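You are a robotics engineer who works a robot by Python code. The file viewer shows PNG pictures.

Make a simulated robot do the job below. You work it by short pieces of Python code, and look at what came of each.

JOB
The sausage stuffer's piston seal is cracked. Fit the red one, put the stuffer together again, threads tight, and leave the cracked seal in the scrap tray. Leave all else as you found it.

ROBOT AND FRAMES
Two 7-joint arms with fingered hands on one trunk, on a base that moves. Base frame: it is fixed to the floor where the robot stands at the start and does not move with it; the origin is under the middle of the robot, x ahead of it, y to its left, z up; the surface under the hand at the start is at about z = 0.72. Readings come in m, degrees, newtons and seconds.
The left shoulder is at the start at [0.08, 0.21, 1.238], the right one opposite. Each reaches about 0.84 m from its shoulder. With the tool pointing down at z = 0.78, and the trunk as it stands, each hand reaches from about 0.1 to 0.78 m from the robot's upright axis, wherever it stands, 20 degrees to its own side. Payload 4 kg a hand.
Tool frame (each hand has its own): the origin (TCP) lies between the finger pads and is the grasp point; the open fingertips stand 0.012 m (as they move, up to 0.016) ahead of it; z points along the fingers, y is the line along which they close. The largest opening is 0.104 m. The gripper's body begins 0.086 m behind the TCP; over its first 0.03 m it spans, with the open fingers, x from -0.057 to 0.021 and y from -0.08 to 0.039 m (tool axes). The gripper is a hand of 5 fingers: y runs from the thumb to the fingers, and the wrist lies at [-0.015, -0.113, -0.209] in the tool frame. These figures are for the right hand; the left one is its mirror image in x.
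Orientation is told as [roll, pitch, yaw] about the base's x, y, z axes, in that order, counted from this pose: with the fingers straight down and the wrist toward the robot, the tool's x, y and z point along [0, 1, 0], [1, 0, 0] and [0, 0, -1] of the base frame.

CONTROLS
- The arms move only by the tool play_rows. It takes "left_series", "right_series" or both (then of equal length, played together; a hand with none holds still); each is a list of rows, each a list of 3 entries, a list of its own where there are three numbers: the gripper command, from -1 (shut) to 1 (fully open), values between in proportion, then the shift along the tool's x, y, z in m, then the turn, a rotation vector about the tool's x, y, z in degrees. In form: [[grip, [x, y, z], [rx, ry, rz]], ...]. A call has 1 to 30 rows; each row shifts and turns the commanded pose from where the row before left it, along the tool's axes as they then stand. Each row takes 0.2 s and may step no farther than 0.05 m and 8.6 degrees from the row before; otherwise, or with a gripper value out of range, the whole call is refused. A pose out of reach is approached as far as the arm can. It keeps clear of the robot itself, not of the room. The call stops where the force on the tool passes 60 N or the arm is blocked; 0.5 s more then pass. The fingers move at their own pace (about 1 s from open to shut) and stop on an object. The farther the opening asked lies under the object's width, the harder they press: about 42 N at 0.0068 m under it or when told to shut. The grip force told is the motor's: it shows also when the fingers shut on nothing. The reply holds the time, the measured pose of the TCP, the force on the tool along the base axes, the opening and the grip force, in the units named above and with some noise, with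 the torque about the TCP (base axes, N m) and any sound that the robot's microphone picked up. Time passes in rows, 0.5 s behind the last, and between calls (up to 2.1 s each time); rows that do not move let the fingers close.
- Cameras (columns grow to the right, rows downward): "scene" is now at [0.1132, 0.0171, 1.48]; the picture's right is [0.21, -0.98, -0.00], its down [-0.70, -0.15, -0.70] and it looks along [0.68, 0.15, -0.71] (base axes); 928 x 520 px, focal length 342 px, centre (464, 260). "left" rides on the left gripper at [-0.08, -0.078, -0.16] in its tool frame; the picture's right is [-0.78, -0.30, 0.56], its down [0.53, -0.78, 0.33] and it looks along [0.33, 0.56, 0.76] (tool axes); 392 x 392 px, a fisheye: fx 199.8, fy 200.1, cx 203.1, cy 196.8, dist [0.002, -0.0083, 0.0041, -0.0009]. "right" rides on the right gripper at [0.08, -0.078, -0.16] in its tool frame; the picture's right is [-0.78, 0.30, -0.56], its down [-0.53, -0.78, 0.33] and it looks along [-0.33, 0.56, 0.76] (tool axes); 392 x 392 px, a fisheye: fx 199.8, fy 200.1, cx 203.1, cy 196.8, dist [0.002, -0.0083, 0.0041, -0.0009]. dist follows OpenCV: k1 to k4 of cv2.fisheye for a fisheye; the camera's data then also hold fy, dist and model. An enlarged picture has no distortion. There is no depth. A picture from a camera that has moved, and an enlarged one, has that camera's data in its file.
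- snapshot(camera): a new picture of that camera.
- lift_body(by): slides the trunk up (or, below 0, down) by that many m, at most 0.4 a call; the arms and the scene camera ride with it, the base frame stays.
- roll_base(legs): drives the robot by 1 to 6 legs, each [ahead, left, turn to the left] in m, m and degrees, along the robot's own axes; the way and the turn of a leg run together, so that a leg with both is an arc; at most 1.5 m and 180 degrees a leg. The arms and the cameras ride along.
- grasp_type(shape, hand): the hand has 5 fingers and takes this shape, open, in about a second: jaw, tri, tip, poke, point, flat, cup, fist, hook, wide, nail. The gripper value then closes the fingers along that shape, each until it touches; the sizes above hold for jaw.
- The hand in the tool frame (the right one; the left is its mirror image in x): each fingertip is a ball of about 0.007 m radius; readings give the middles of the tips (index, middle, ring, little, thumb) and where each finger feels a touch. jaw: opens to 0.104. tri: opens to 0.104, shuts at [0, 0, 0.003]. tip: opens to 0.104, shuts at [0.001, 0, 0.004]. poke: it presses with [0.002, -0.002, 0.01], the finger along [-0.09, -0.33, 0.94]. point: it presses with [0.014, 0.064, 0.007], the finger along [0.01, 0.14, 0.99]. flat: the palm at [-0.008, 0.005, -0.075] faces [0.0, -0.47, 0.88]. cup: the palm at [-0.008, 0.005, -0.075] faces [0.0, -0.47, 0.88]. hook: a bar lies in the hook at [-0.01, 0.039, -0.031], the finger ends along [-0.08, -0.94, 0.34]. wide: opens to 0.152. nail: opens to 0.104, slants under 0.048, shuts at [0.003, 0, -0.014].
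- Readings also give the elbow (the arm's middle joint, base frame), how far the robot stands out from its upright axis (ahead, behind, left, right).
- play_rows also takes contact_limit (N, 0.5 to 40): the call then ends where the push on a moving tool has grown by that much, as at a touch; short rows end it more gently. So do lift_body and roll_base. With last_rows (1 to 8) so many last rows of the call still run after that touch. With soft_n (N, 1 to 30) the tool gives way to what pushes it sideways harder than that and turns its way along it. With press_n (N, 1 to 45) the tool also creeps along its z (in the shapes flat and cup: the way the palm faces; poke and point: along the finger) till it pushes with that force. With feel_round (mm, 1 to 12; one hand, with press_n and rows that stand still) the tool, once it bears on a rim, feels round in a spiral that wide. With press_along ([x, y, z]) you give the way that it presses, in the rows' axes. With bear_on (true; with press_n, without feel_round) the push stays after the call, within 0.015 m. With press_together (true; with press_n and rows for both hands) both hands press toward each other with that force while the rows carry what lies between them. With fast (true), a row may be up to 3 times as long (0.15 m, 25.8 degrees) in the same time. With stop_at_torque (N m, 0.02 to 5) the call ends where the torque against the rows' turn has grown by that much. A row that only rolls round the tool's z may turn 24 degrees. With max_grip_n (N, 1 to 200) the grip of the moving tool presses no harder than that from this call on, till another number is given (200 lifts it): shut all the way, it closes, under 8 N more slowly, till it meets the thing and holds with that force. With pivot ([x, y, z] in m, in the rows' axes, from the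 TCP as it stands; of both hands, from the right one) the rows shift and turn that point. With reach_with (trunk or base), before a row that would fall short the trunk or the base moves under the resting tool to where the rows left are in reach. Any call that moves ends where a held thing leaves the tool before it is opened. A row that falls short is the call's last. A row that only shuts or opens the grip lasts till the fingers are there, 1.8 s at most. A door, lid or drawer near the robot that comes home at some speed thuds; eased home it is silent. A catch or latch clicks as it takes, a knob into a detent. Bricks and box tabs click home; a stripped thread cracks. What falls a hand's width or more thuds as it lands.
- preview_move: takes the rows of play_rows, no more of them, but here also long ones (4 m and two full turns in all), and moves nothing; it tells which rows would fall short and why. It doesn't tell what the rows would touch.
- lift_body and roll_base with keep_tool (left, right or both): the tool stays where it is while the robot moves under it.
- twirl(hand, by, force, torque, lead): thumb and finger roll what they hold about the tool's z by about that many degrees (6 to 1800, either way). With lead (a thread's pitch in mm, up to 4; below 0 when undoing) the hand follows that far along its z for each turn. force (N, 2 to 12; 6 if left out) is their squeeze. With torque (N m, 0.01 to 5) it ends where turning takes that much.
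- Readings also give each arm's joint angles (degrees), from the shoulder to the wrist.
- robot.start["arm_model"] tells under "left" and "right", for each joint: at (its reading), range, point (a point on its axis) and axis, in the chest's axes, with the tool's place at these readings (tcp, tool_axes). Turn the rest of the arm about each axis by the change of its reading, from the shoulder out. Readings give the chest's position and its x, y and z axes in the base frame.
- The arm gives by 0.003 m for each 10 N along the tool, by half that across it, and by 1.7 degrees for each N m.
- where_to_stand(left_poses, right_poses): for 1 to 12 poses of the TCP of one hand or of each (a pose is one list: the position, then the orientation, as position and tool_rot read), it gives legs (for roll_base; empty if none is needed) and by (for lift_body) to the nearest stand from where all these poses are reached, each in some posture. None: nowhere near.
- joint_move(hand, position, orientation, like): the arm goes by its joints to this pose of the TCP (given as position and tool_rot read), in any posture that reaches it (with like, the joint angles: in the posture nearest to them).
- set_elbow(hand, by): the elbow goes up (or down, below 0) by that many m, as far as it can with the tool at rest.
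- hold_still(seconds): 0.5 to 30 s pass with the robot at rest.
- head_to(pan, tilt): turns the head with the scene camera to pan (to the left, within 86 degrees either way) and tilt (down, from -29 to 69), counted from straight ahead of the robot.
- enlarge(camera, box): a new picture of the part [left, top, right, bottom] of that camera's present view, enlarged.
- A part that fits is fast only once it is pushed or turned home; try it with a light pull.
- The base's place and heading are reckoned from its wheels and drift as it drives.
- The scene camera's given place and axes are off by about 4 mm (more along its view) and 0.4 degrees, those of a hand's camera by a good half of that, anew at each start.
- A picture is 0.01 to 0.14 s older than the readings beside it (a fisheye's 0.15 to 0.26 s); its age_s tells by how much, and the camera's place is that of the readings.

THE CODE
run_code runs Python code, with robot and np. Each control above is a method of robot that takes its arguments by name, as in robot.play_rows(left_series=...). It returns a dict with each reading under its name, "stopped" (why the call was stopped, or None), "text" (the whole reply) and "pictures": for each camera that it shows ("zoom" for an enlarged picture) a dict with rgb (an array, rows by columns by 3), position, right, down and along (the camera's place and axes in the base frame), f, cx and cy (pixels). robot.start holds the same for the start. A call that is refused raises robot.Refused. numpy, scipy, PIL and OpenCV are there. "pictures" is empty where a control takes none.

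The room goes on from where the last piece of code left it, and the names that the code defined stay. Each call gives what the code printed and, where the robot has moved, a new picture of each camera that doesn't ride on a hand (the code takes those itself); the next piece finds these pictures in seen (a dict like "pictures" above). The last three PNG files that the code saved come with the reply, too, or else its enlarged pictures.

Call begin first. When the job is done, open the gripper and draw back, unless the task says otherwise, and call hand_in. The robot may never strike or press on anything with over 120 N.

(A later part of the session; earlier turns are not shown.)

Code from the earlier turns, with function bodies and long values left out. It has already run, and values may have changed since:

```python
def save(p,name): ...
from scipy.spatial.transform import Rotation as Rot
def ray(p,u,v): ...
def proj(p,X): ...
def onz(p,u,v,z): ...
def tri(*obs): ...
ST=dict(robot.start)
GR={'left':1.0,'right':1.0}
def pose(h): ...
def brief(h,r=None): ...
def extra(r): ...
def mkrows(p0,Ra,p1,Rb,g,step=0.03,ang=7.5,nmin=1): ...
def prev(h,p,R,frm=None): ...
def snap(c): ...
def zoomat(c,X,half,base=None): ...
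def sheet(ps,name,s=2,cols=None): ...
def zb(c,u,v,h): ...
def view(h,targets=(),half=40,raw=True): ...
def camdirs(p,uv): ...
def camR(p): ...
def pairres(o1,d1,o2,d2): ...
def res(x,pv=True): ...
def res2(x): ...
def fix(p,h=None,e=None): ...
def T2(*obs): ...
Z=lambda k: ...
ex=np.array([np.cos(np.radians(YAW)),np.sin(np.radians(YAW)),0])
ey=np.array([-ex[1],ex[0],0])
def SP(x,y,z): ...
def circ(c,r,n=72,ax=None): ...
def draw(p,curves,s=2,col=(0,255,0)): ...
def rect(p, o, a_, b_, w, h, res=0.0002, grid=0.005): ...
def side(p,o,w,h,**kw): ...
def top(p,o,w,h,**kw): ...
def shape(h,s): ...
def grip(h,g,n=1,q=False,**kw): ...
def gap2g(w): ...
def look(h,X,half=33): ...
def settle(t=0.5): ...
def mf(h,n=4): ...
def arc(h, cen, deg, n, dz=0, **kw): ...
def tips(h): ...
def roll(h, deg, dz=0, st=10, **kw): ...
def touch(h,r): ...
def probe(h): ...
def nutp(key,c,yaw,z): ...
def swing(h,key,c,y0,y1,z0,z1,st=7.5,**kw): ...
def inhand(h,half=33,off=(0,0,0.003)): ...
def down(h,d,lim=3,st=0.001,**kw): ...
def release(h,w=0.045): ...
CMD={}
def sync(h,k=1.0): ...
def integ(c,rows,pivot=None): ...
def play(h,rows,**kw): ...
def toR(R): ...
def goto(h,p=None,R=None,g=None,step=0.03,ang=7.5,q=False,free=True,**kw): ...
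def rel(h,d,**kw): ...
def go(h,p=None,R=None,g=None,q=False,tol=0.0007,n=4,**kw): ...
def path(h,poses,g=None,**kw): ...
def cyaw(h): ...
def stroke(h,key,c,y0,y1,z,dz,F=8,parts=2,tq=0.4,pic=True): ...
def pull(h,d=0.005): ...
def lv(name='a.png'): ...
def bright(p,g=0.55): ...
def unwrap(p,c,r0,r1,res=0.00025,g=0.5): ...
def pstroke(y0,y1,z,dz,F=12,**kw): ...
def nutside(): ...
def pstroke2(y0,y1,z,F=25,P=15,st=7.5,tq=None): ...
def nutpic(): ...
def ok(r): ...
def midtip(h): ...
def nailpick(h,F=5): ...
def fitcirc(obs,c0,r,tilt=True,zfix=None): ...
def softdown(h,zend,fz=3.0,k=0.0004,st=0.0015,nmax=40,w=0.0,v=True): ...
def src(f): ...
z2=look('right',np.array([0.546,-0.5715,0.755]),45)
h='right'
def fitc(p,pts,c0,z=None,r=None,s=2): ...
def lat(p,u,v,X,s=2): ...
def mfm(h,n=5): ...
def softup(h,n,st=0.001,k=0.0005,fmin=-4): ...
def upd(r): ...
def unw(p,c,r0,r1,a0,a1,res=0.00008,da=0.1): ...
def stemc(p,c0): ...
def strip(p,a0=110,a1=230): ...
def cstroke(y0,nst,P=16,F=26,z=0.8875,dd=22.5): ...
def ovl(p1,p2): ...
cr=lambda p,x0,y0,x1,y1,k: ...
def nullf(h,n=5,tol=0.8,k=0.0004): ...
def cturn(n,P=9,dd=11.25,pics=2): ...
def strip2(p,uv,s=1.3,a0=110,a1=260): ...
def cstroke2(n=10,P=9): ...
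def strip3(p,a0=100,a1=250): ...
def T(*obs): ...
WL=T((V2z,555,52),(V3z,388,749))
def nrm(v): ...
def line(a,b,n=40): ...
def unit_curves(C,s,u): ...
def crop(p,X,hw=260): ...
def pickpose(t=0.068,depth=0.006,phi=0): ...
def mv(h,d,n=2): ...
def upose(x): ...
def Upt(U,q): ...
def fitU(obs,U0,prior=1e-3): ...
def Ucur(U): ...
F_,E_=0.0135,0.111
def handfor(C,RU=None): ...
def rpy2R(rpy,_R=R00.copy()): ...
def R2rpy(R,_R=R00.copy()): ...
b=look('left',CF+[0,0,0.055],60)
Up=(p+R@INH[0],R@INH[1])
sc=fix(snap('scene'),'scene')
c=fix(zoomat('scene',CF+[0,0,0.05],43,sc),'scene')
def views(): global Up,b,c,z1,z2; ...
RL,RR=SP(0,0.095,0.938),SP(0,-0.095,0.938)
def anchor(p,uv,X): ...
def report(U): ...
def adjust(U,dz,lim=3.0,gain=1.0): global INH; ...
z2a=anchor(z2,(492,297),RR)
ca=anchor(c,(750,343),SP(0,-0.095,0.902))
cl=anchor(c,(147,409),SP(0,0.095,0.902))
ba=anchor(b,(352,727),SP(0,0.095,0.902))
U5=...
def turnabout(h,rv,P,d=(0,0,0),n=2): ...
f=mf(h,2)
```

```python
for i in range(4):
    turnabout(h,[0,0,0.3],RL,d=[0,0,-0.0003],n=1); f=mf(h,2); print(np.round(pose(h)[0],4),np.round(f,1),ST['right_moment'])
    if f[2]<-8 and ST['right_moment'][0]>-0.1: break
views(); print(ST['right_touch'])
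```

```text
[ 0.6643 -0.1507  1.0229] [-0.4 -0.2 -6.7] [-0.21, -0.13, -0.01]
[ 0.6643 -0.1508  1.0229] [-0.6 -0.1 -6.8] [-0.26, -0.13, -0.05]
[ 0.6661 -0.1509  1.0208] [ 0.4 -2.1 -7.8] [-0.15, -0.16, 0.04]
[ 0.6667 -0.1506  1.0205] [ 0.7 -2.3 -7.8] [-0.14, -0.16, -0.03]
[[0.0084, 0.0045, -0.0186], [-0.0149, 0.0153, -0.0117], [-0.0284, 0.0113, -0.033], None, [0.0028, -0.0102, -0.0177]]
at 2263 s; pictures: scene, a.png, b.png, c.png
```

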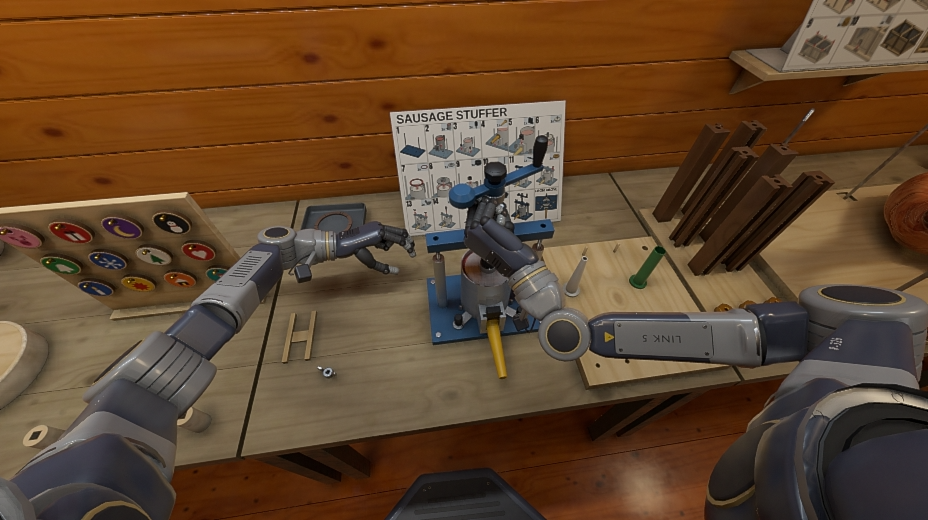

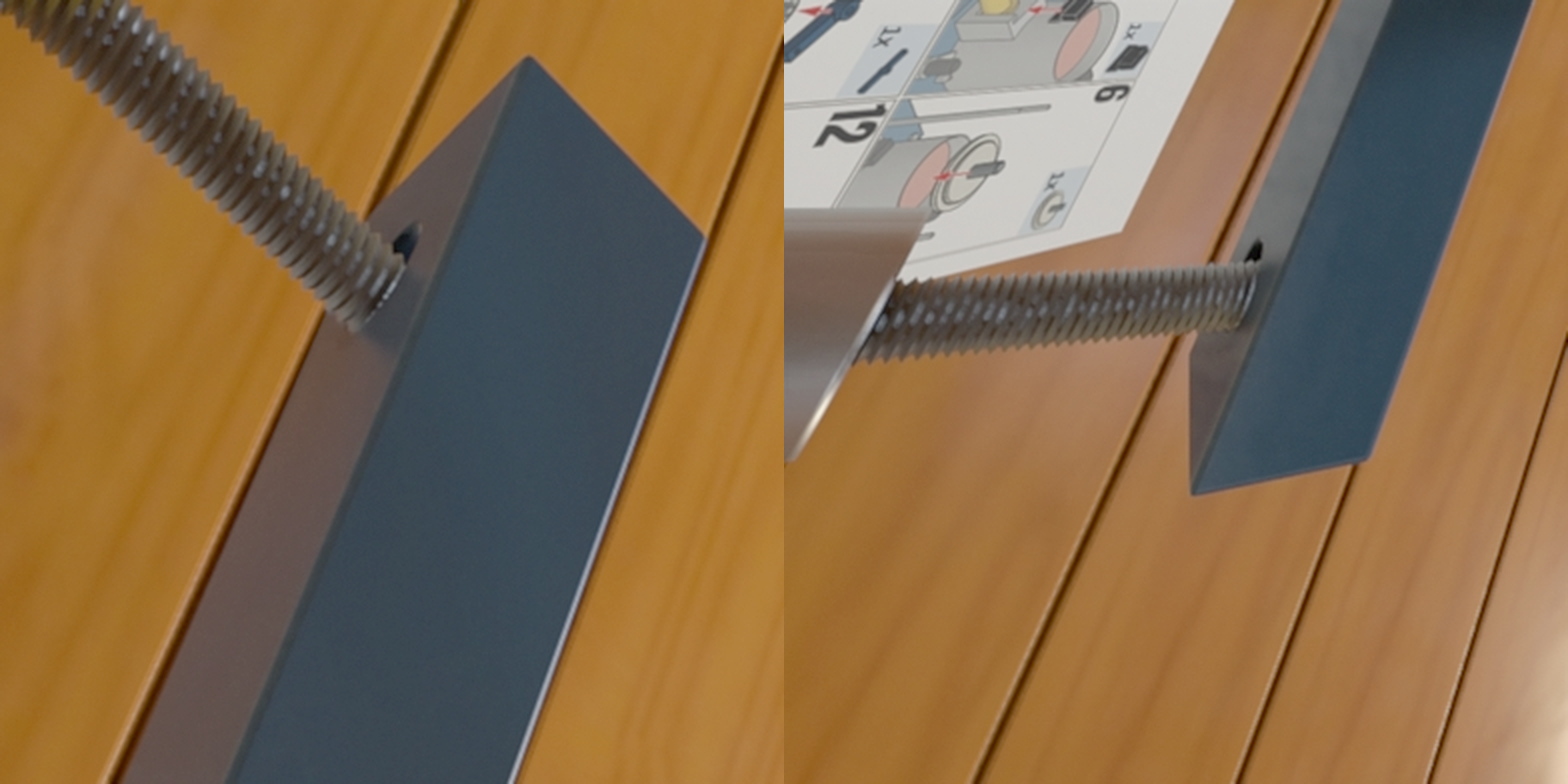

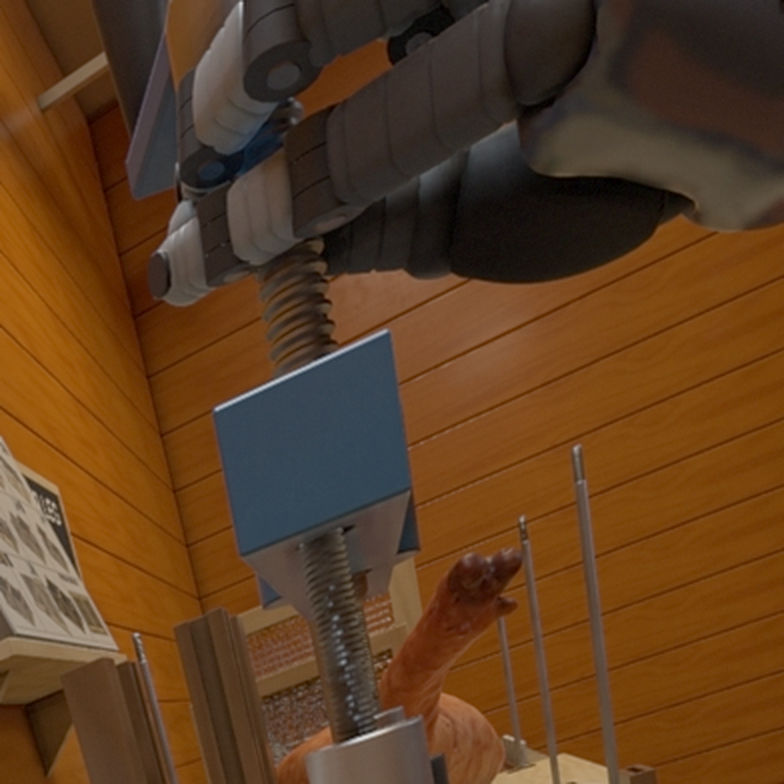

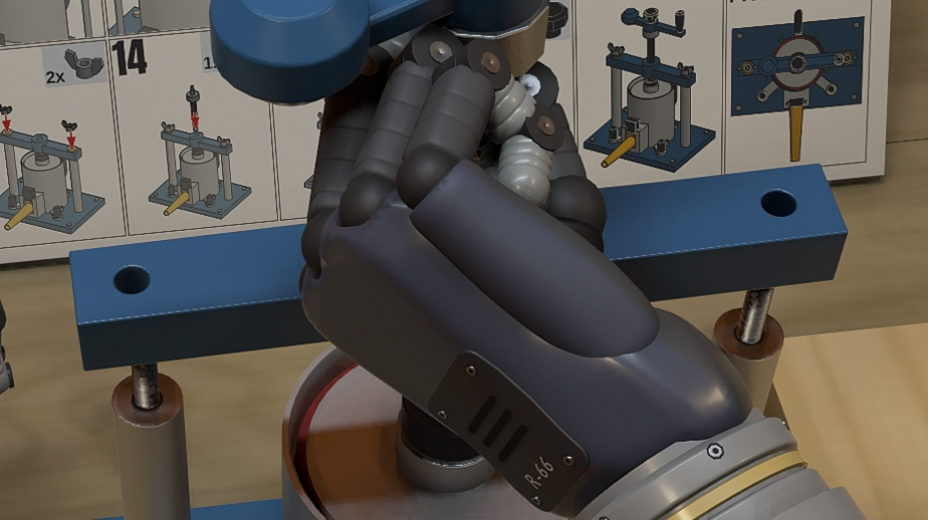

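```python
for i in range(26):
    f=mf(h,2); print(np.round(pose(h)[0],4),np.round(f,1),ST['right_moment'])
    if f[2]>-1.0 or pose(h)[0][2]<0.982: break
    lat=np.clip(0.0004*np.where(abs(f[:2])>0.5,f[:2],0),-0.001,0.001)
    mv(h,np.r_[lat,-0.002 if f[2]<-4 else -0.001],1)
views(); print(ST['right_touch'])
```

```text
[ 0.6667 -0.1506  1.0205] [ 0.2 -2.6 -8.2] [-0.11, -0.19, 0.01]
[ 0.666  -0.1515  1.0195] [ 0.5 -2.4 -7.8] [-0.13, -0.18, 0.0]
[ 0.665  -0.1513  1.0178] [ 0.3 -1.3 -7.9] [-0.11, -0.17, -0.01]
[ 0.6664 -0.151   1.0147] [-0.1 -1.  -8.2] [-0.05, -0.17, 0.0]
[ 0.6654 -0.1509  1.0141] [ 0.3 -0.6 -8.8] [-0.04, -0.17, 0.01]
[ 0.6682 -0.1527  1.0121] [ 0.5 -0.6 -8.2] [-0.06, -0.14, 0.05]
[ 0.6653 -0.1526  1.0099] [-0.1  0.1 -8.4] [-0.01, -0.12, -0.03]
[ 0.667  -0.1522  1.008 ] [ 0.3  0.1 -8.7] [0.01, -0.15, 0.0]
[ 0.6673 -0.1526  1.0061] [ 0.2 -0.1 -8.6] [-0.01, -0.19, 0.0]
[ 0.6658 -0.152   1.004 ] [-0.1 -0.2 -8.6] [-0.04, -0.14, -0.05]
[ 0.6655 -0.1521  1.0011] [ 0.9 -0.1 -8.7] [-0.03, -0.17, -0.01]
[ 0.6663 -0.1516  0.9995] [ 0.5  0.2 -8.4] [-0.02, -0.19, 0.01]
[ 0.6659 -0.1532  0.9971] [ 0.3  0.3 -8.5] [0.01, -0.16, -0.03]
[ 0.6667 -0.1525  0.9959] [-0.3 -0.  -8.3] [-0.01, -0.15, -0.04]
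[ 0.6665 -0.1534  0.9937] [ 0.1 -0.2 -8.4] [-0.03, -0.18, -0.01]
[ 0.6671 -0.1538  0.991 ] [-0.2 -0.2 -8.7] [-0.01, -0.18, -0.03]
[ 0.6659 -0.1527  0.99  ] [-0.4  0.  -8.6] [0.01, -0.16, 0.02]
[ 0.6673 -0.1529  0.9889] [ 0.3 -0.2 -8.3] [0.0, -0.2, 0.0]
[ 0.667  -0.153   0.9853] [ 0.5  0.9 -6.4] [-0.1, -0.17, -0.02]
[ 0.6671 -0.1529  0.9861] [ 0.5  0.3 -1.6] [-0.05, 0.02, -0.02]
[ 0.6669 -0.1529  0.9859] [1.7 0.1 3.6] [-0.08, 0.08, 0.05]
[[0.0091, 0.0049, -0.0185], [-0.0145, 0.0128, -0.0103], [-0.029, 0.0105, -0.034], None, [0.0025, -0.0099, -0.0183]]
at 2284 s; pictures: scene, a.png, b.png, c.png
```

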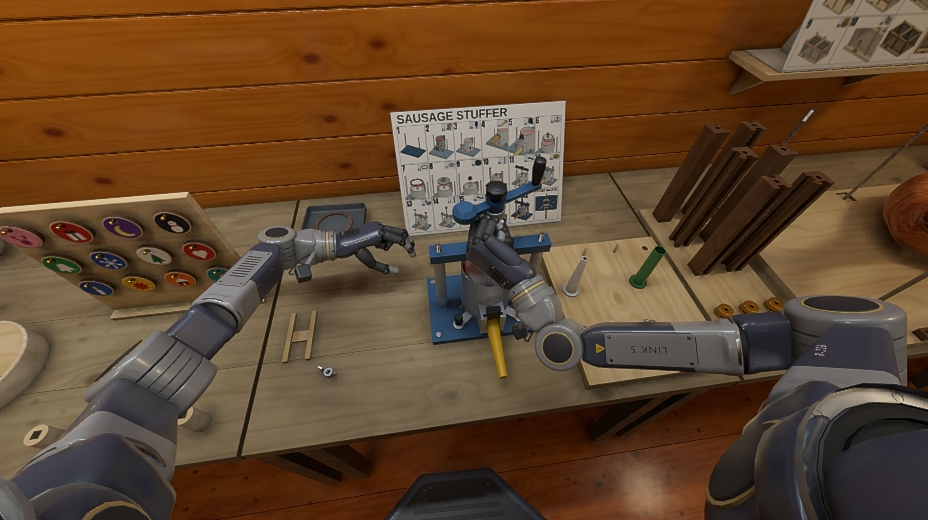

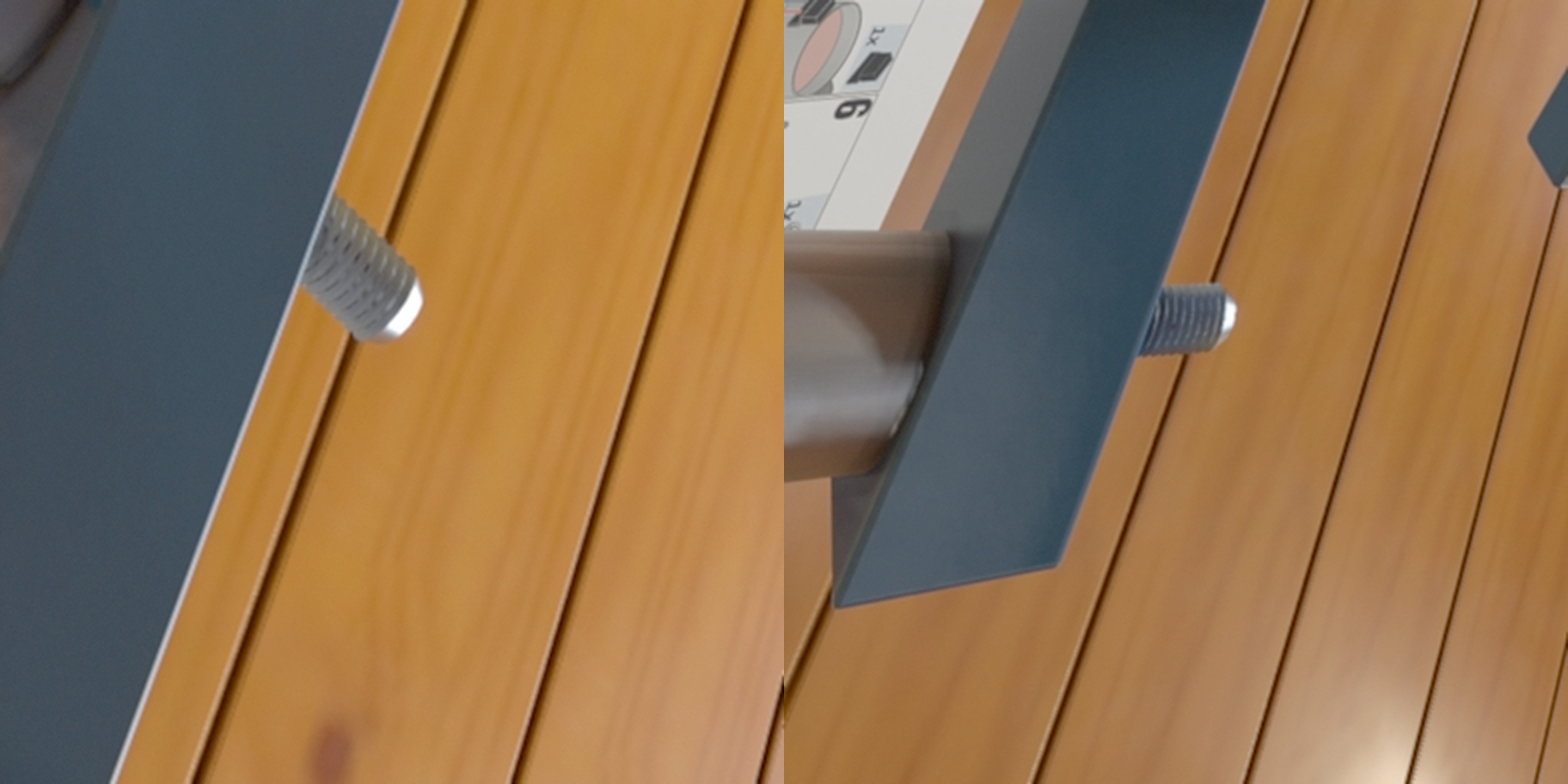

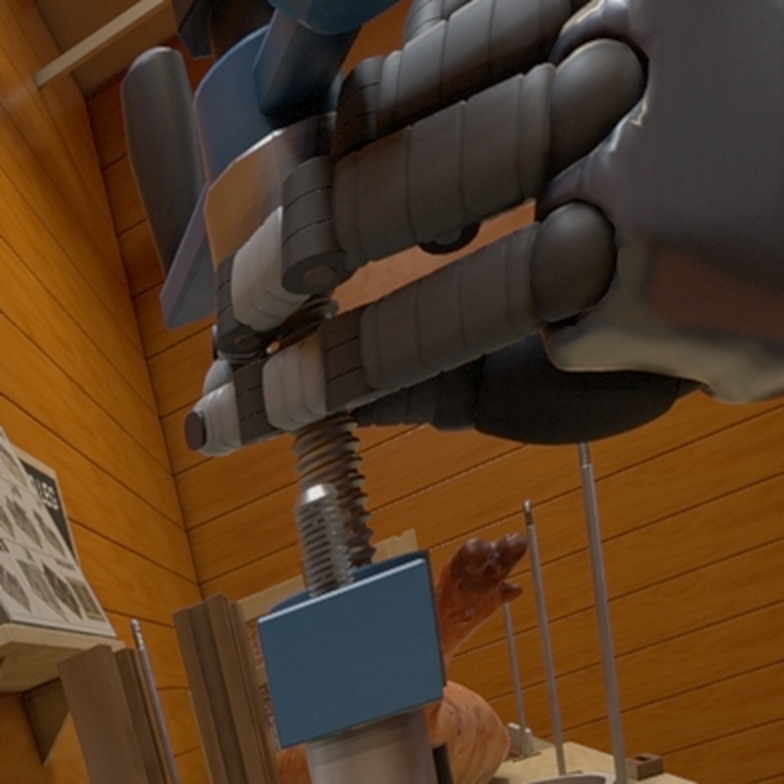

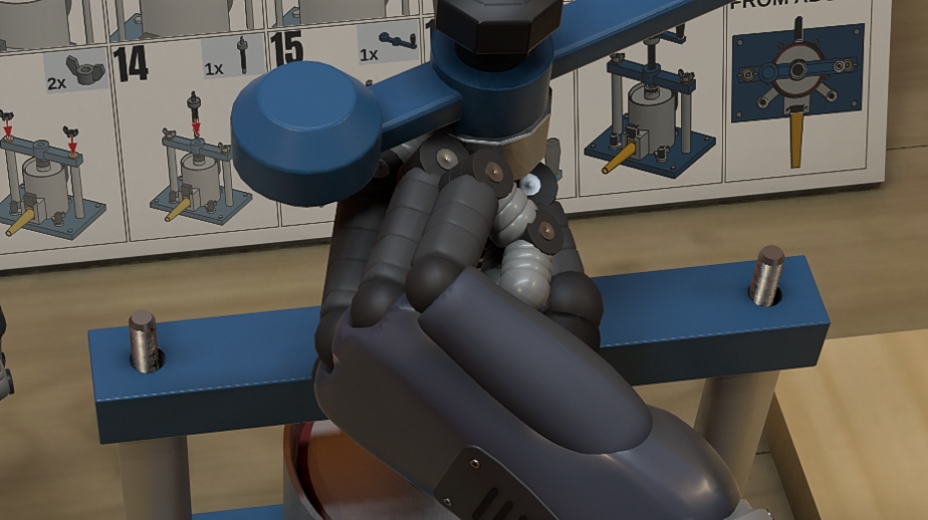

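```python
grip(h,-1,n=3,max_grip_n=3,q=True); print(np.round(mf(h,2),1))
sync(h); back=-pose(h)[1][:,2]; back[2]=0; back=nrm(back)
for gp,d in((0.004,0.002),(0.010,0.003),(0.018,0.004),(0.028,0.004),(0.04,0.006)):
    r=play(h,[[gap2g(gp),(CMD[h][1].T@(back*d/2-[0,0,0.0004])).tolist(),[0,0,0]]]*2); print(gp,np.round(mf(h,2),1),ST['right_finger_gap'],r.get('right_touch'))
r=goto(h,CMD[h][0]+back*0.07,step=0.004,contact_limit=3); ok(r)
b=look('left',SP(0,0,0.93),70); a=look(h,SP(0,0,0.90),30)
sheet([a,b],'a.png')
```

```text
[1.5 2.4 2.5]
0.004 [0.2 0.2 0. ] 0.0 [[0.0068, 0.0035, -0.0137], None, None, None, None]
0.01 [-0.1 -0.1  0.1] 0.0082 None
0.018 [ 0.2 -0.3  0.2] 0.0142 None
0.028 [ 0.3 -0.2 -0. ] 0.0236 None
0.04 [ 0.1  0.  -0.2] 0.0347 None
right t 2297.2 p [0.5786, -0.1455, 0.9801] rot [-102.4, -13.0, 88.0] F [0.9, -0.1, 0.2] M [0.01, -0.01, -0.02] gap 0.0347 gf 0.1 stop: None
at 2297 s; pictures: scene, a.png
```

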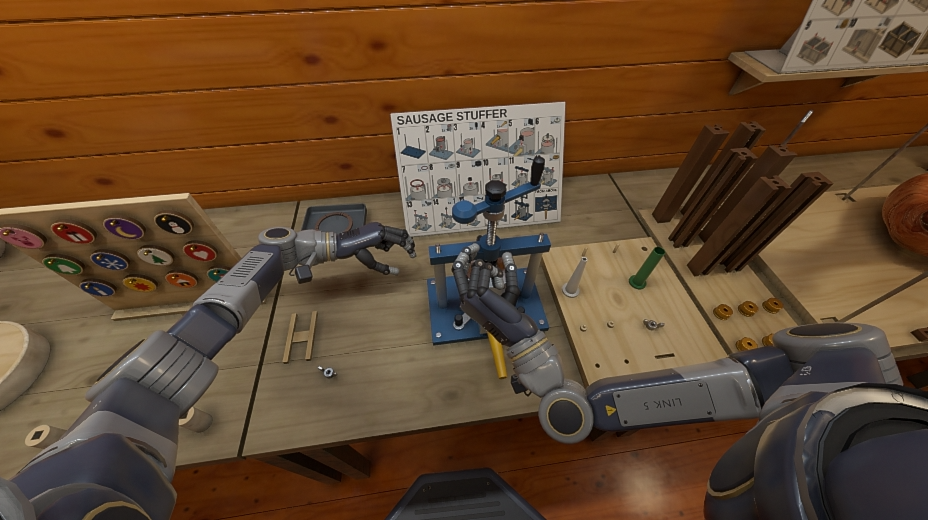

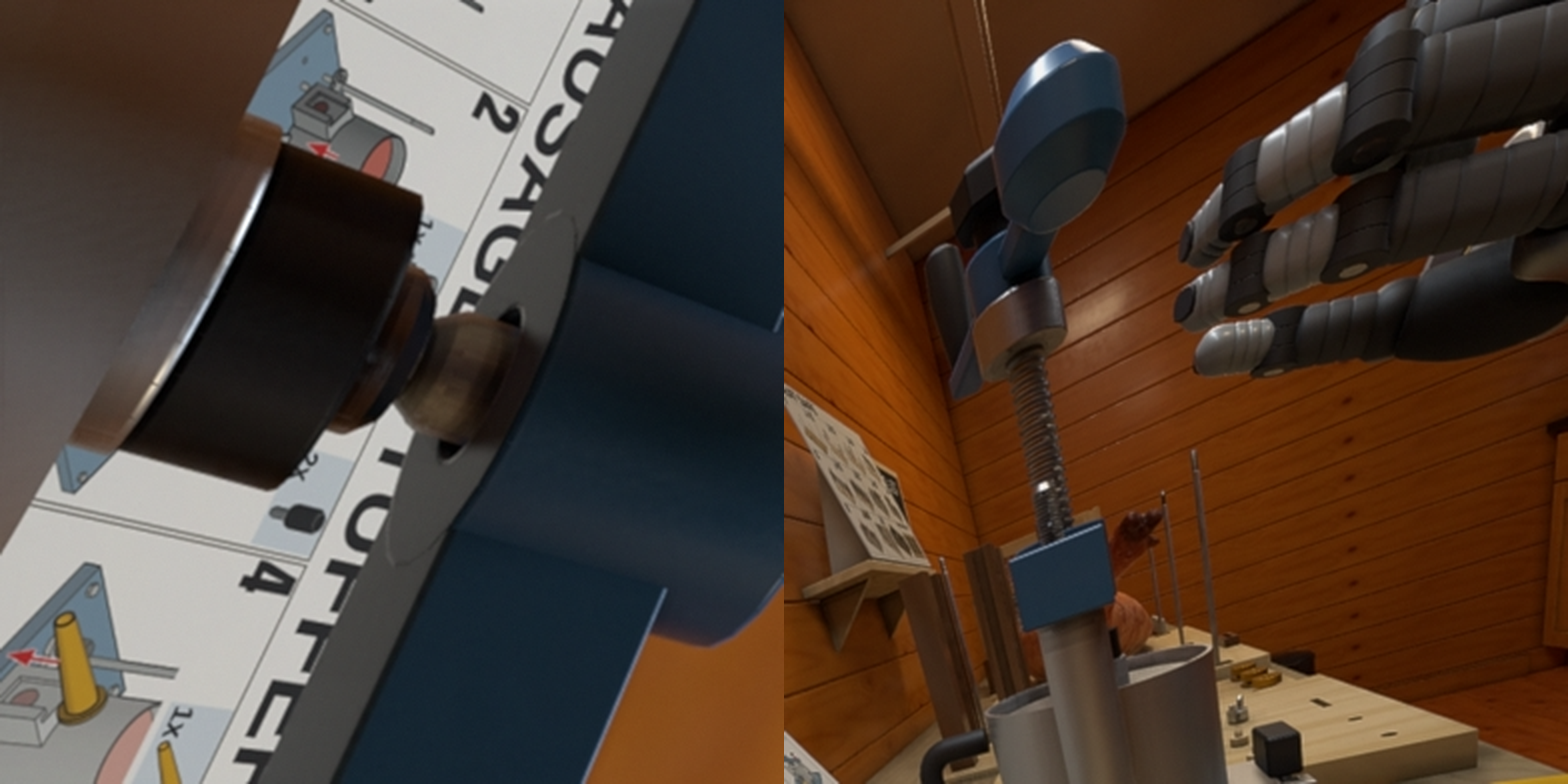

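```python
ok(goto(h,[0.545,-0.24,1.01],q=True))
ok(goto(h,[0.55,-0.31,1.03],[0,0,40],q=True)); print(ST['right_joint angles'],ST['right_elbow'])
ok(goto('left',[0.62,0.10,0.88],[-25,-22,-30],q=True))
ok(goto('left',[0.56,0.10,0.93],[-25,-25,-20],q=True))
ok(goto(h,[0.60,-0.30,1.13],[0,0,20],q=True))
ok(goto(h,[0.689,-0.222,1.13],[0,0,10],q=True)); settle()
a=look(h,np.array([0.67,-0.19,1.05]),70); b=look('left',np.array([0.67,-0.19,1.05]),45)
sc=fix(snap('scene'),'scene'); c=fix(zoomat('scene',np.array([0.66,-0.17,1.04]),50,sc),'scene')
sheet([a,b],'a.png'); save(c,'b.png')
```

```text
right t 2298.2 p [0.5665, -0.1876, 0.9934] rot [-102.4, -13.0, 88.0] F [-0.4, -0.6, 0.5] M [0.02, 0.01, 0.01] gap 0.0349 gf 0.2 stop: None
   > right hand out of reach, approached as far as the arm can: row 2 (row 2: joint 3 at its end (1 is at the shoulder); short by 0.007 m and 0.0 degrees)
   > right joints allow a turn about the tool's z of: [0.0, -170.0]
Traceback (most recent call last):
  File "code178", line 1, in <module>
    ok(goto(h,[0.545,-0.24,1.01],q=True))
    ~~^^^^^^^^^^^^^^^^^^^^^^^^^^^^^^^^^^^
  File "code64", line 3, in ok
    if r['stopped'] or 'out of reach' in r['text']: raise RuntimeError('stopped: %s'%r['stopped'])
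                                                    ^^^^^^^^^^^^^^^^^^^^^^^^^^^^^^^^^^^^^^^^^^^^^^
RuntimeError: stopped: None
at 2298 s; pictures: scene
```

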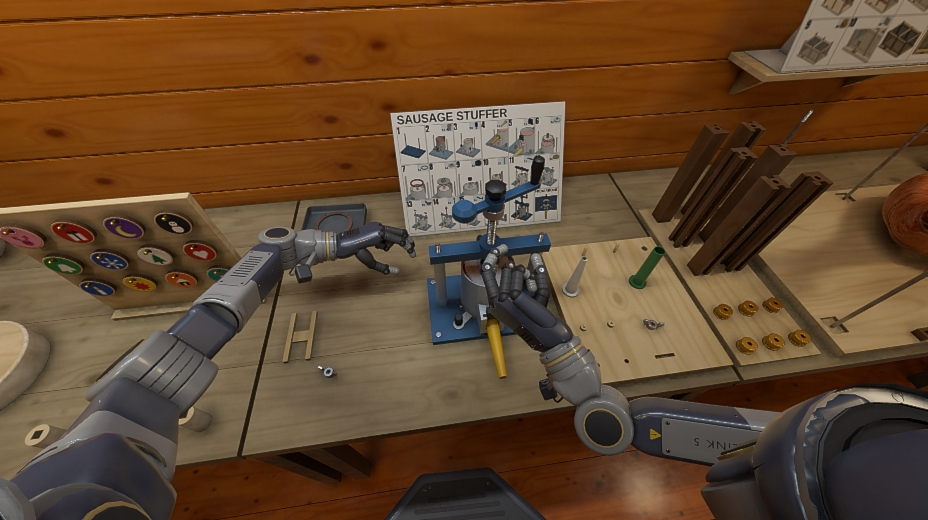

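```python
print(ST['right_joint angles'],ST['right_elbow']); sync(h)
pm,Rm=np.array([0.565,-0.21,1.01]),toR([-45,0,80])
rows=mkrows(*pose(h),pm,Rm,1,0.03,8)+mkrows(pm,Rm,np.array([0.56,-0.29,1.04]),toR([0,0,50]),1,0.03,8)
t=robot.preview_move(right_series=rows)['text']; print(t)
if 'every row is in reach' in t:
    ok(goto(h,pm,Rm)); print(ST['right_joint angles'],ST['right_elbow'])
    ok(goto(h,[0.56,-0.29,1.04],[0,0,50])); print(ST['right_joint angles'],ST['right_elbow'])
```

```text
[80.1, 57.8, -146.9, 122.0, -98.5, -56.1, 41.1] [0.2971, -0.5683, 1.0163]
right hand would fall short: row 8 (row 8: the arm would meet the robot's body; short by 0.003 m and 6.0 degrees; another posture of the arm reaches the last pose; with reach_with the robot looks for a place from which the rows are in reach)
right fingertips at the last pose, as now bent (base frame): [[0.569, -0.263, 1.035], [0.582, -0.274, 1.035], [0.573, -0.311, 1.094], [0.58, -0.319, 1.101], [0.54, -0.311, 1.036]]
at 2298 s; pictures: scene
```

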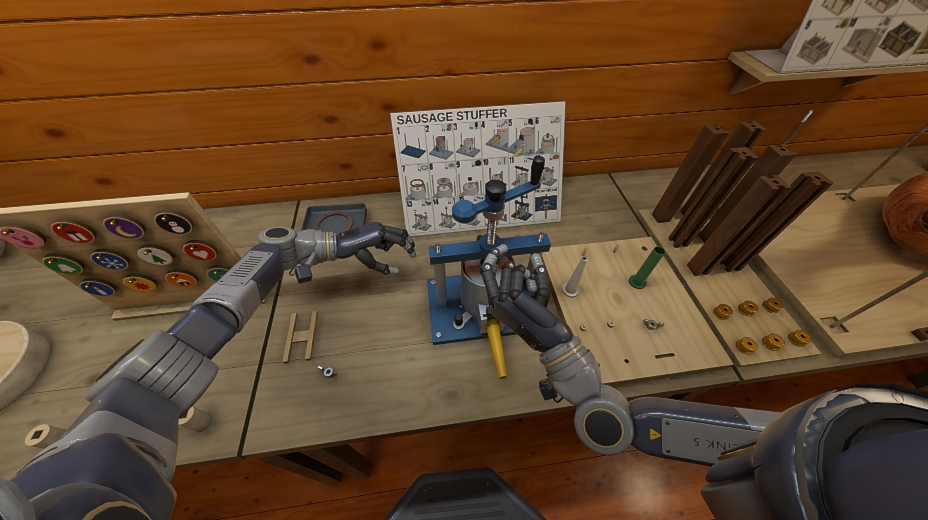

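```python
r=upd(robot.set_elbow(hand='right',by=-0.10)); sync(h); print(r['stopped'],ST['right_joint angles'],ST['right_elbow'])
for pm,Rm in (([0.565,-0.19,1.0],[-45,0,85]),([0.565,-0.21,1.01],[-45,0,70]),([0.56,-0.2,0.99],[-50,0,100])):
    pm=np.array(pm);Rm=toR(Rm)
    rows=mkrows(*pose(h),pm,Rm,1,0.03,8)+mkrows(pm,Rm,np.array([0.565,-0.27,1.0]),toR([0,0,50]),1,0.03,8)
    print(robot.preview_move(right_series=rows)['text'].split('\n')[0])
```

```text
None [82.9, 56.1, -147.0, 121.9, -100.5, -53.5, 41.7] [0.2802, -0.5657, 1.009]
right hand would fall short: row 8 (row 8: the arm would meet the robot's body; short by 0.001 m and 6.0 degrees; another posture of the arm reaches the last pose; with reach_with the robot looks for a place from which the rows are in reach)
right hand would fall short: row 6, 7, 8, 9, 10, 11, 12, 13, 14, 15 (row 6: the arm would meet the robot's body; short by 0.003 m and 7.0 degrees; another posture of the arm reaches the last pose; with reach_with the robot looks for a place from which the rows are in reach)
right hand would fall short: row 7 (row 7: the arm would meet the robot's body; short by 0.001 m and 4.0 degrees; another posture of the arm reaches the last pose; with reach_with the robot looks for a place from which the rows are in reach)
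at 2299 s; pictures: scene
```

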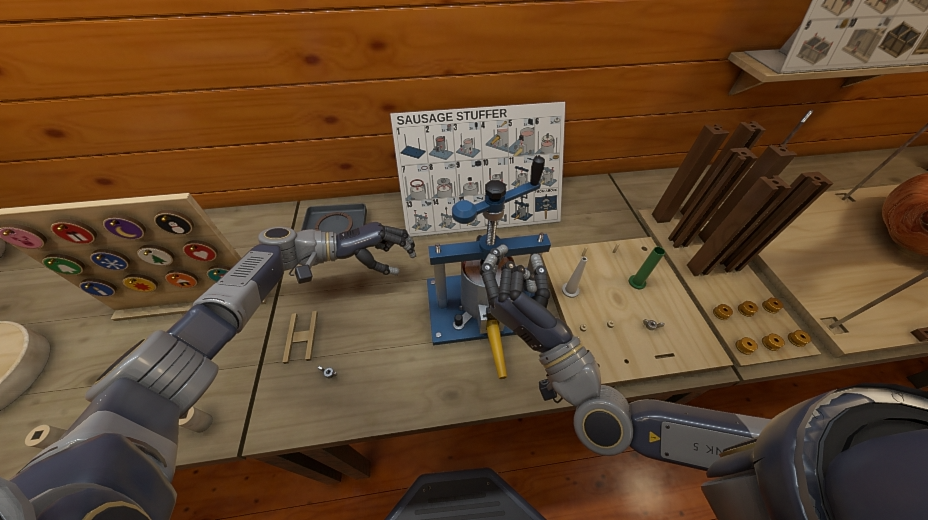

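```python
r=goto(h,[0.57,-0.19,0.995],[-75,-6,90]); print(ST['right_joint angles'],ST['right_elbow'])
r=upd(robot.lift_body(by=0.06,keep_tool='both')); sync(h); sync('left'); print(ST['chest position'],r['stopped'],ST['right_joint angles'],ST['right_elbow'])
for pm,Rm in (([0.57,-0.19,1.0],[-45,0,85]),([0.57,-0.21,1.0],[-45,0,70]),([0.565,-0.2,0.99],[-50,0,100])):
    pm=np.array(pm);Rm=toR(Rm)
    rows=mkrows(*pose(h),pm,Rm,1,0.03,8)+mkrows(pm,Rm,np.array([0.565,-0.27,1.0]),toR([0,0,50]),1,0.03,8)
    print(robot.preview_move(right_series=rows)['text'].split('\n')[0])
```

```text
right t 2300.0 p [0.5708, -0.1902, 0.9944] rot [-75.2, -5.6, 90.0] F [0.6, -0.6, -0.2] M [0.0, 0.0, 0.01] gap 0.0349 gf 0.1 stop: None
[78.6, 76.4, -127.3, 138.3, -41.2, -35.5, 23.7] [0.3059, -0.5984, 1.102]
[0.1353, -0.1129, 1.2209] None [84.5, 65.4, -137.0, 129.9, -57.9, -30.3, 27.4] [0.2751, -0.5908, 1.11]
every row is in reach
every row is in reach
right hand would fall short: row 8 (row 8: the arm would meet the robot's body; short by 0.007 m and 8.0 degrees; another posture of the arm reaches the last pose; with reach_with the robot looks for a place from which the rows are in reach)
at 2302 s; pictures: scene
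```

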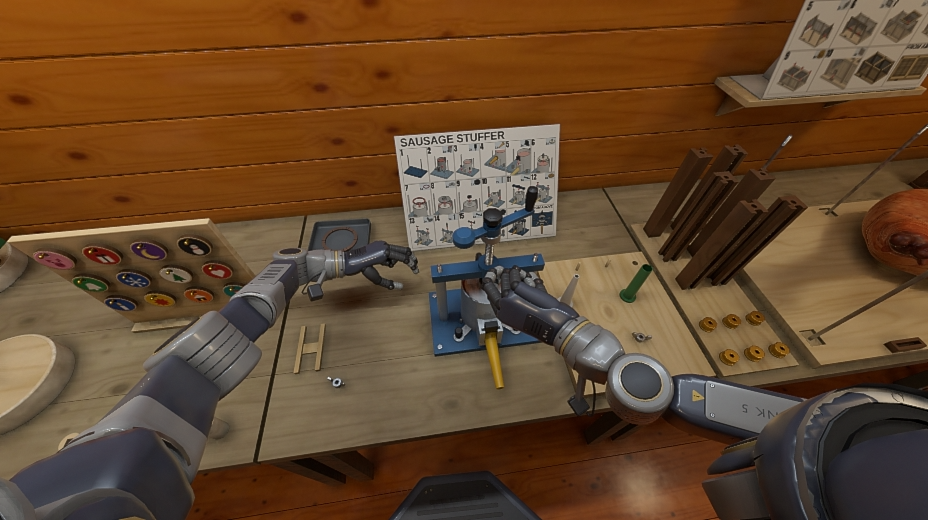

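```python
ok(goto(h,[0.57,-0.21,1.0],[-45,0,70],q=True)); print(ST['right_joint angles'],ST['right_elbow'])
ok(goto(h,[0.565,-0.28,1.0],[0,0,45],q=True)); print(ST['right_joint angles'],ST['right_elbow'])
ok(goto('left',[0.62,0.10,0.88],[-25,-22,-30],q=True))
ok(goto('left',[0.56,0.10,0.95],[-25,-25,-20],q=True))
ok(goto(h,[0.60,-0.31,1.12],[0,0,20],q=True))
ok(goto(h,[0.689,-0.222,1.125],[0,0,10],q=True)); settle(); print(ST['right_joint angles'],ST['right_elbow'])
a=look(h,np.array([0.67,-0.19,1.05]),70); b=look('left',np.array([0.67,-0.19,1.05]),45)
sc=fix(snap('scene'),'scene'); c=fix(zoomat('scene',np.array([0.66,-0.17,1.04]),50,sc),'scene')
sheet([a,b],'a.png'); save(c,'b.png')
```

```text
[60.1, 85.4, -109.7, 137.3, 16.4, -58.8, 20.9] [0.3927, -0.5667, 1.2024]
[77.8, 98.6, -98.0, 120.0, 91.4, -41.7, 3.0] [0.3045, -0.5988, 1.2713]
[46.2, 100.2, -74.3, 97.1, 74.3, -79.4, 49.1] [0.4458, -0.5188, 1.2677]
at 2312 s; pictures: scene, a.png, b.png
```

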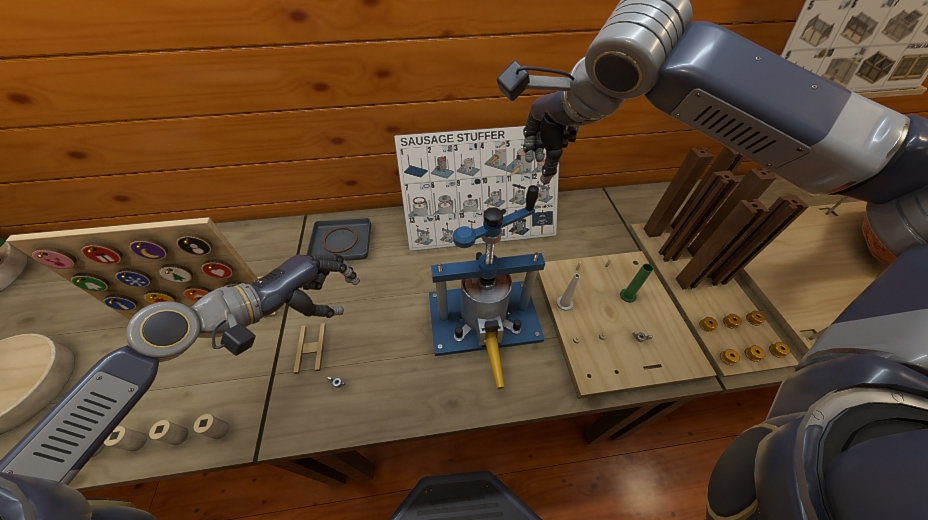

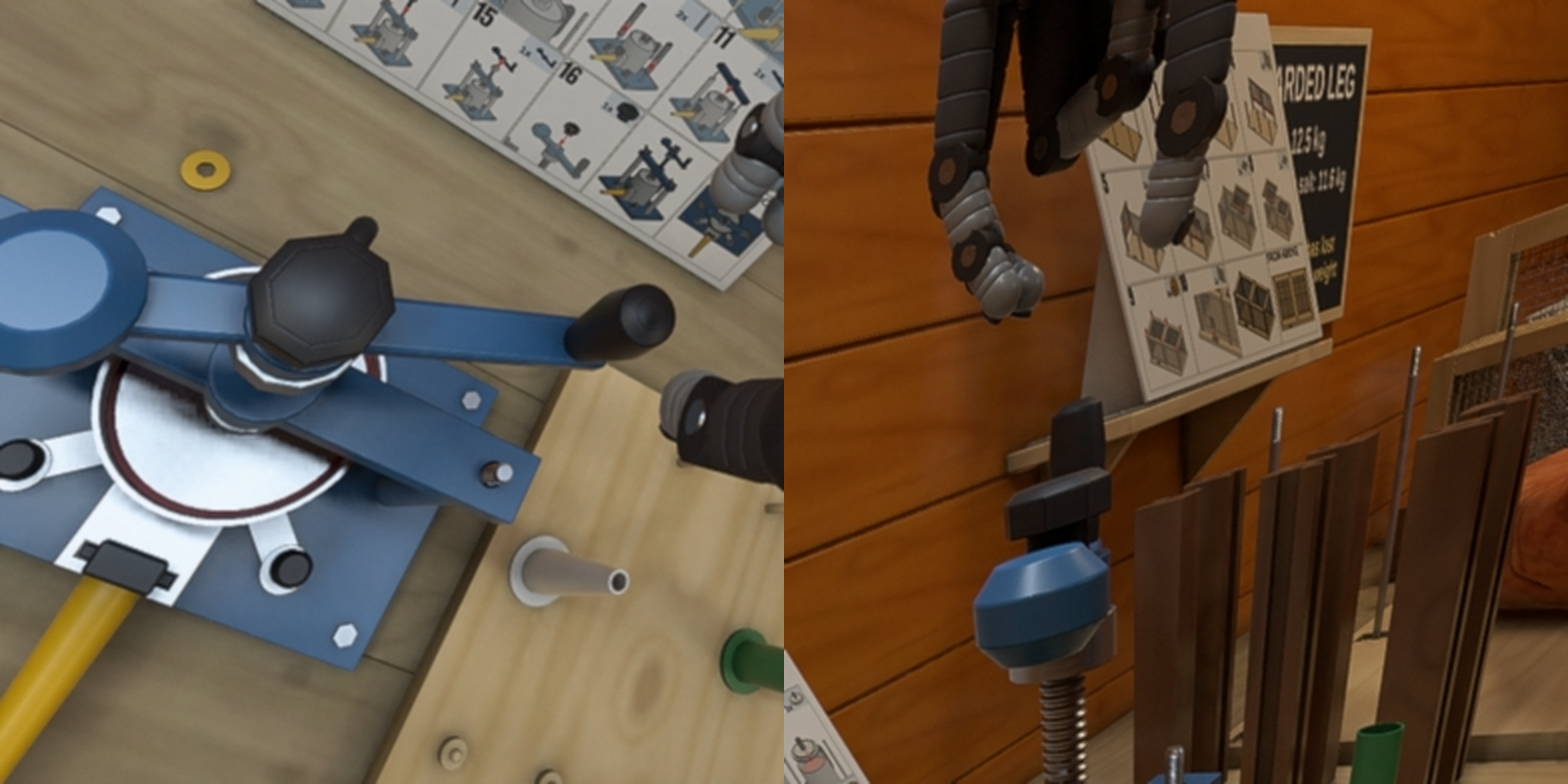

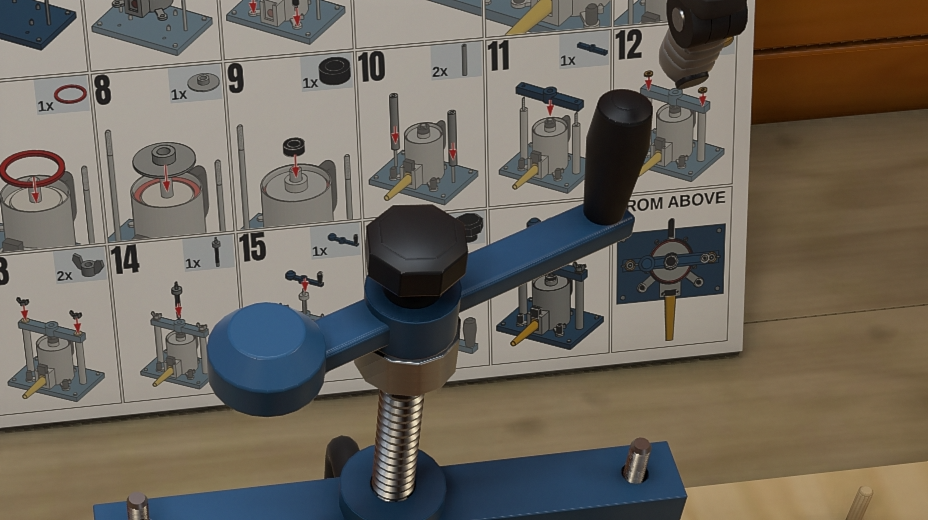

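```python
HT=T((a,645,313),(c,625,105),(b,298,403)); KT=T((a,325,293),(c,415,236))
ang=np.degrees(np.arctan2(*(HT-KT)[[1,0]])); print(ang,np.linalg.norm((HT-KT)[:2]))
go(h,[HT[0],HT[1],1.095],[0,0,0],n=1,q=True)
r=goto(h,[HT[0],HT[1],1.067],[0,0,0],step=0.004,contact_limit=3); ok(r)
a=inhand(h,40); save(draw(bright(a,0.6),[pose(h)[0]]),'a.png')
```

```text
[ 0.6902 -0.2195  1.081 ] [0.7 0.3 0.6]
[ 0.6506 -0.1522  1.0592] [0.3 0.3]
-59.55093226770176 0.07815568845140683
right t 2315.7 p [0.6896, -0.2213, 1.0659] rot [-0.1, 0.1, 0.2] F [0.7, -0.5, -0.3] M [-0.05, -0.02, 0.0] gap 0.0349 gf 0.1 stop: None
at 2316 s; pictures: scene, a.png
```

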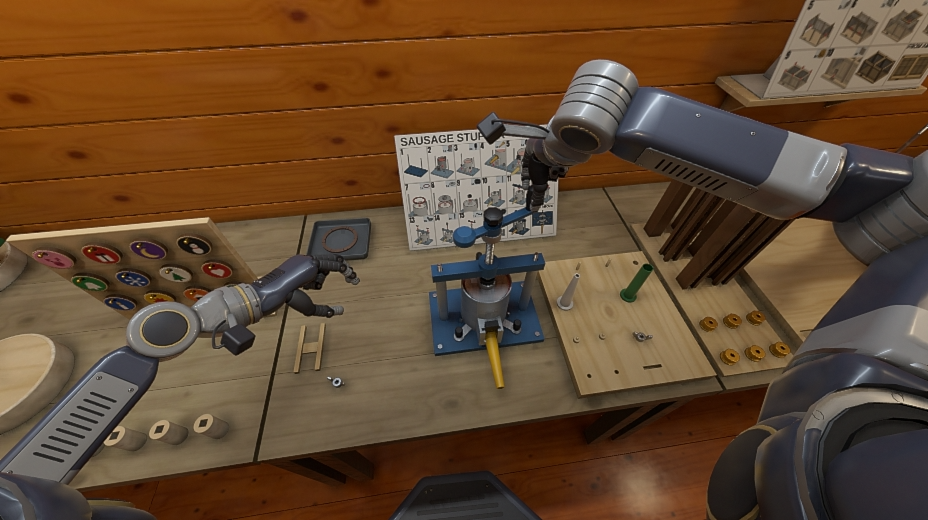

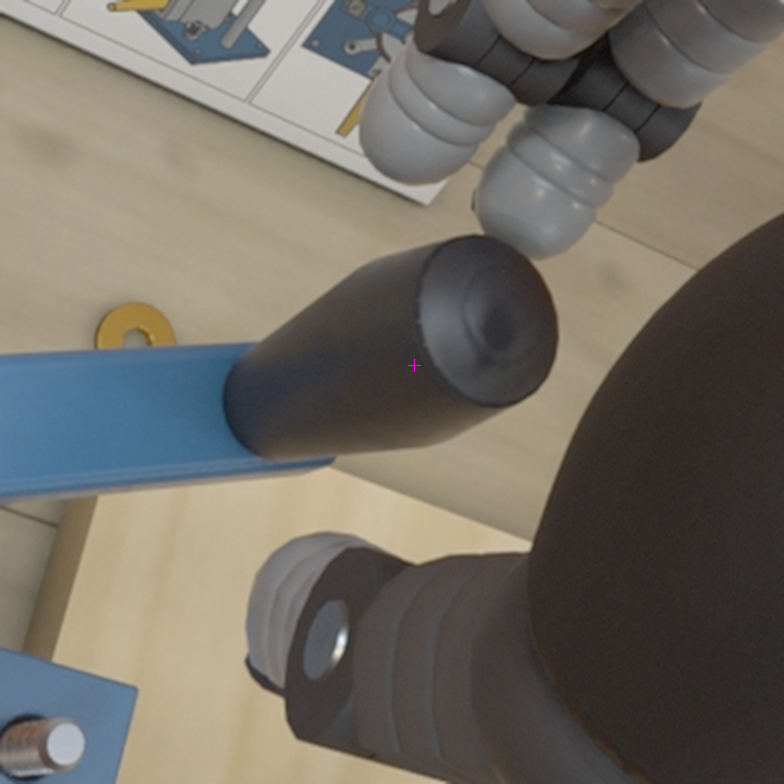

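```python
sync(h); play(h,[[GR[h],[0.0005,0.001,0],[0,0,0]]])
grip(h,-1,n=4,max_grip_n=8,q=True); print(nullf(h),ST['right_touch'])
for i in range(4):
    sync(h,0.5); r=arc(h,KT,17,4,dz=0.00015,contact_limit=6); print(np.round(pose(h)[0],4),ST['right_tool_rot'],np.round(mf(h,2),1),r['stopped'])
    if r['stopped']: break
release(h,0.035); sync(h)
ok(goto(h,pose(h)[0]+[0,0,0.05],step=0.01,q=True))
```

```text
[-0.43  0.5   0.  ] [[0.0058, 0.0103, 0.0027], [-0.0059, 0.0108, 0.0039], None, None, [0.0006, -0.0088, 0.0021]]
[ 0.7087 -0.2056  1.067 ] [-0.2, 0.0, 17.0] [-1.8 -0.9 -0.4] None
[ 0.7207 -0.1856  1.0656] [-0.2, -0.2, 34.1] [-1.4 -0.9  0. ] None
[ 0.7271 -0.1637  1.0658] [0.0, 0.2, 51.0] [-0.8 -0.3 -0.6] None
[ 0.7285 -0.141   1.0664] [0.0, 0.1, 67.8] [-0.5 -1.  -0.5] None
at 2332 s; pictures: scene
```

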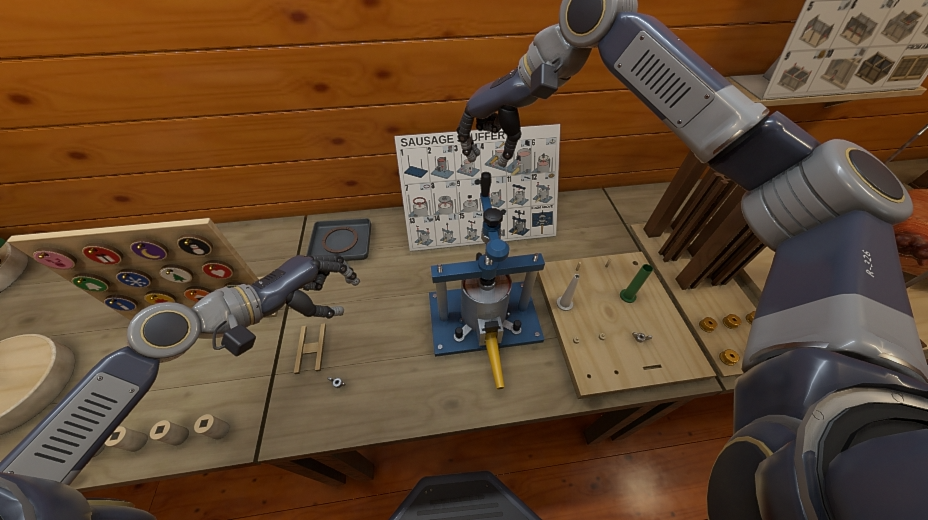

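```python
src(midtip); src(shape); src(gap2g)
ok(goto(h,[0.66,-0.33,1.12],[0,0,50],q=True))
ok(goto(h,[0.60,-0.40,0.98],[15,-15,35],q=True))
r=upd(robot.lift_body(by=-0.09,keep_tool='both')); sync(h); sync('left'); print(ST['chest position'],r['stopped'],ST['right_elbow'],ST['left_elbow'])
L='left'
shape(L,'nail'); grip(L,gap2g(0.037),n=3,q=True,max_grip_n=5); print(ST['left_finger_gap'],ST['left_fingertips'])
ok(goto(L,[0.66,0.09,0.93],[0,0,-60],q=True))
ok(goto(L,[0.748,0.02,0.88],[0,0,-80],q=True))
t=prev(L,[0.748,-0.042,0.714],[0,0,-80])['text']; print(t)
ok(goto(L,[0.748,-0.01,0.79],[0,0,-80],contact_limit=5,q=True)); settle(); print(ST['left_elbow'],ST['left_joint angles'])
a=look(L,WL,60); save(draw(a,[WL]),'a.png')
```

```text
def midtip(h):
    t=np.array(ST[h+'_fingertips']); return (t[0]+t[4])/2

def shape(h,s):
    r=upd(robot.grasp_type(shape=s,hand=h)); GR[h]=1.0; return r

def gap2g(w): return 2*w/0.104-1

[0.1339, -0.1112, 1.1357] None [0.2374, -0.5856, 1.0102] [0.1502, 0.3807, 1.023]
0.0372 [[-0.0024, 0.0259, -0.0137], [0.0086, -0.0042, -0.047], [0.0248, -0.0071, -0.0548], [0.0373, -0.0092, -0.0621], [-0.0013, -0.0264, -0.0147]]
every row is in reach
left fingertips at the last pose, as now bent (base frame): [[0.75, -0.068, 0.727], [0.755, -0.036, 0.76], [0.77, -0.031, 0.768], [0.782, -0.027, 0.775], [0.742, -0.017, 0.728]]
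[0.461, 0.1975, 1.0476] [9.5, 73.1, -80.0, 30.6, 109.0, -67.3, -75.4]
at 2349 s; pictures: scene, a.png
```

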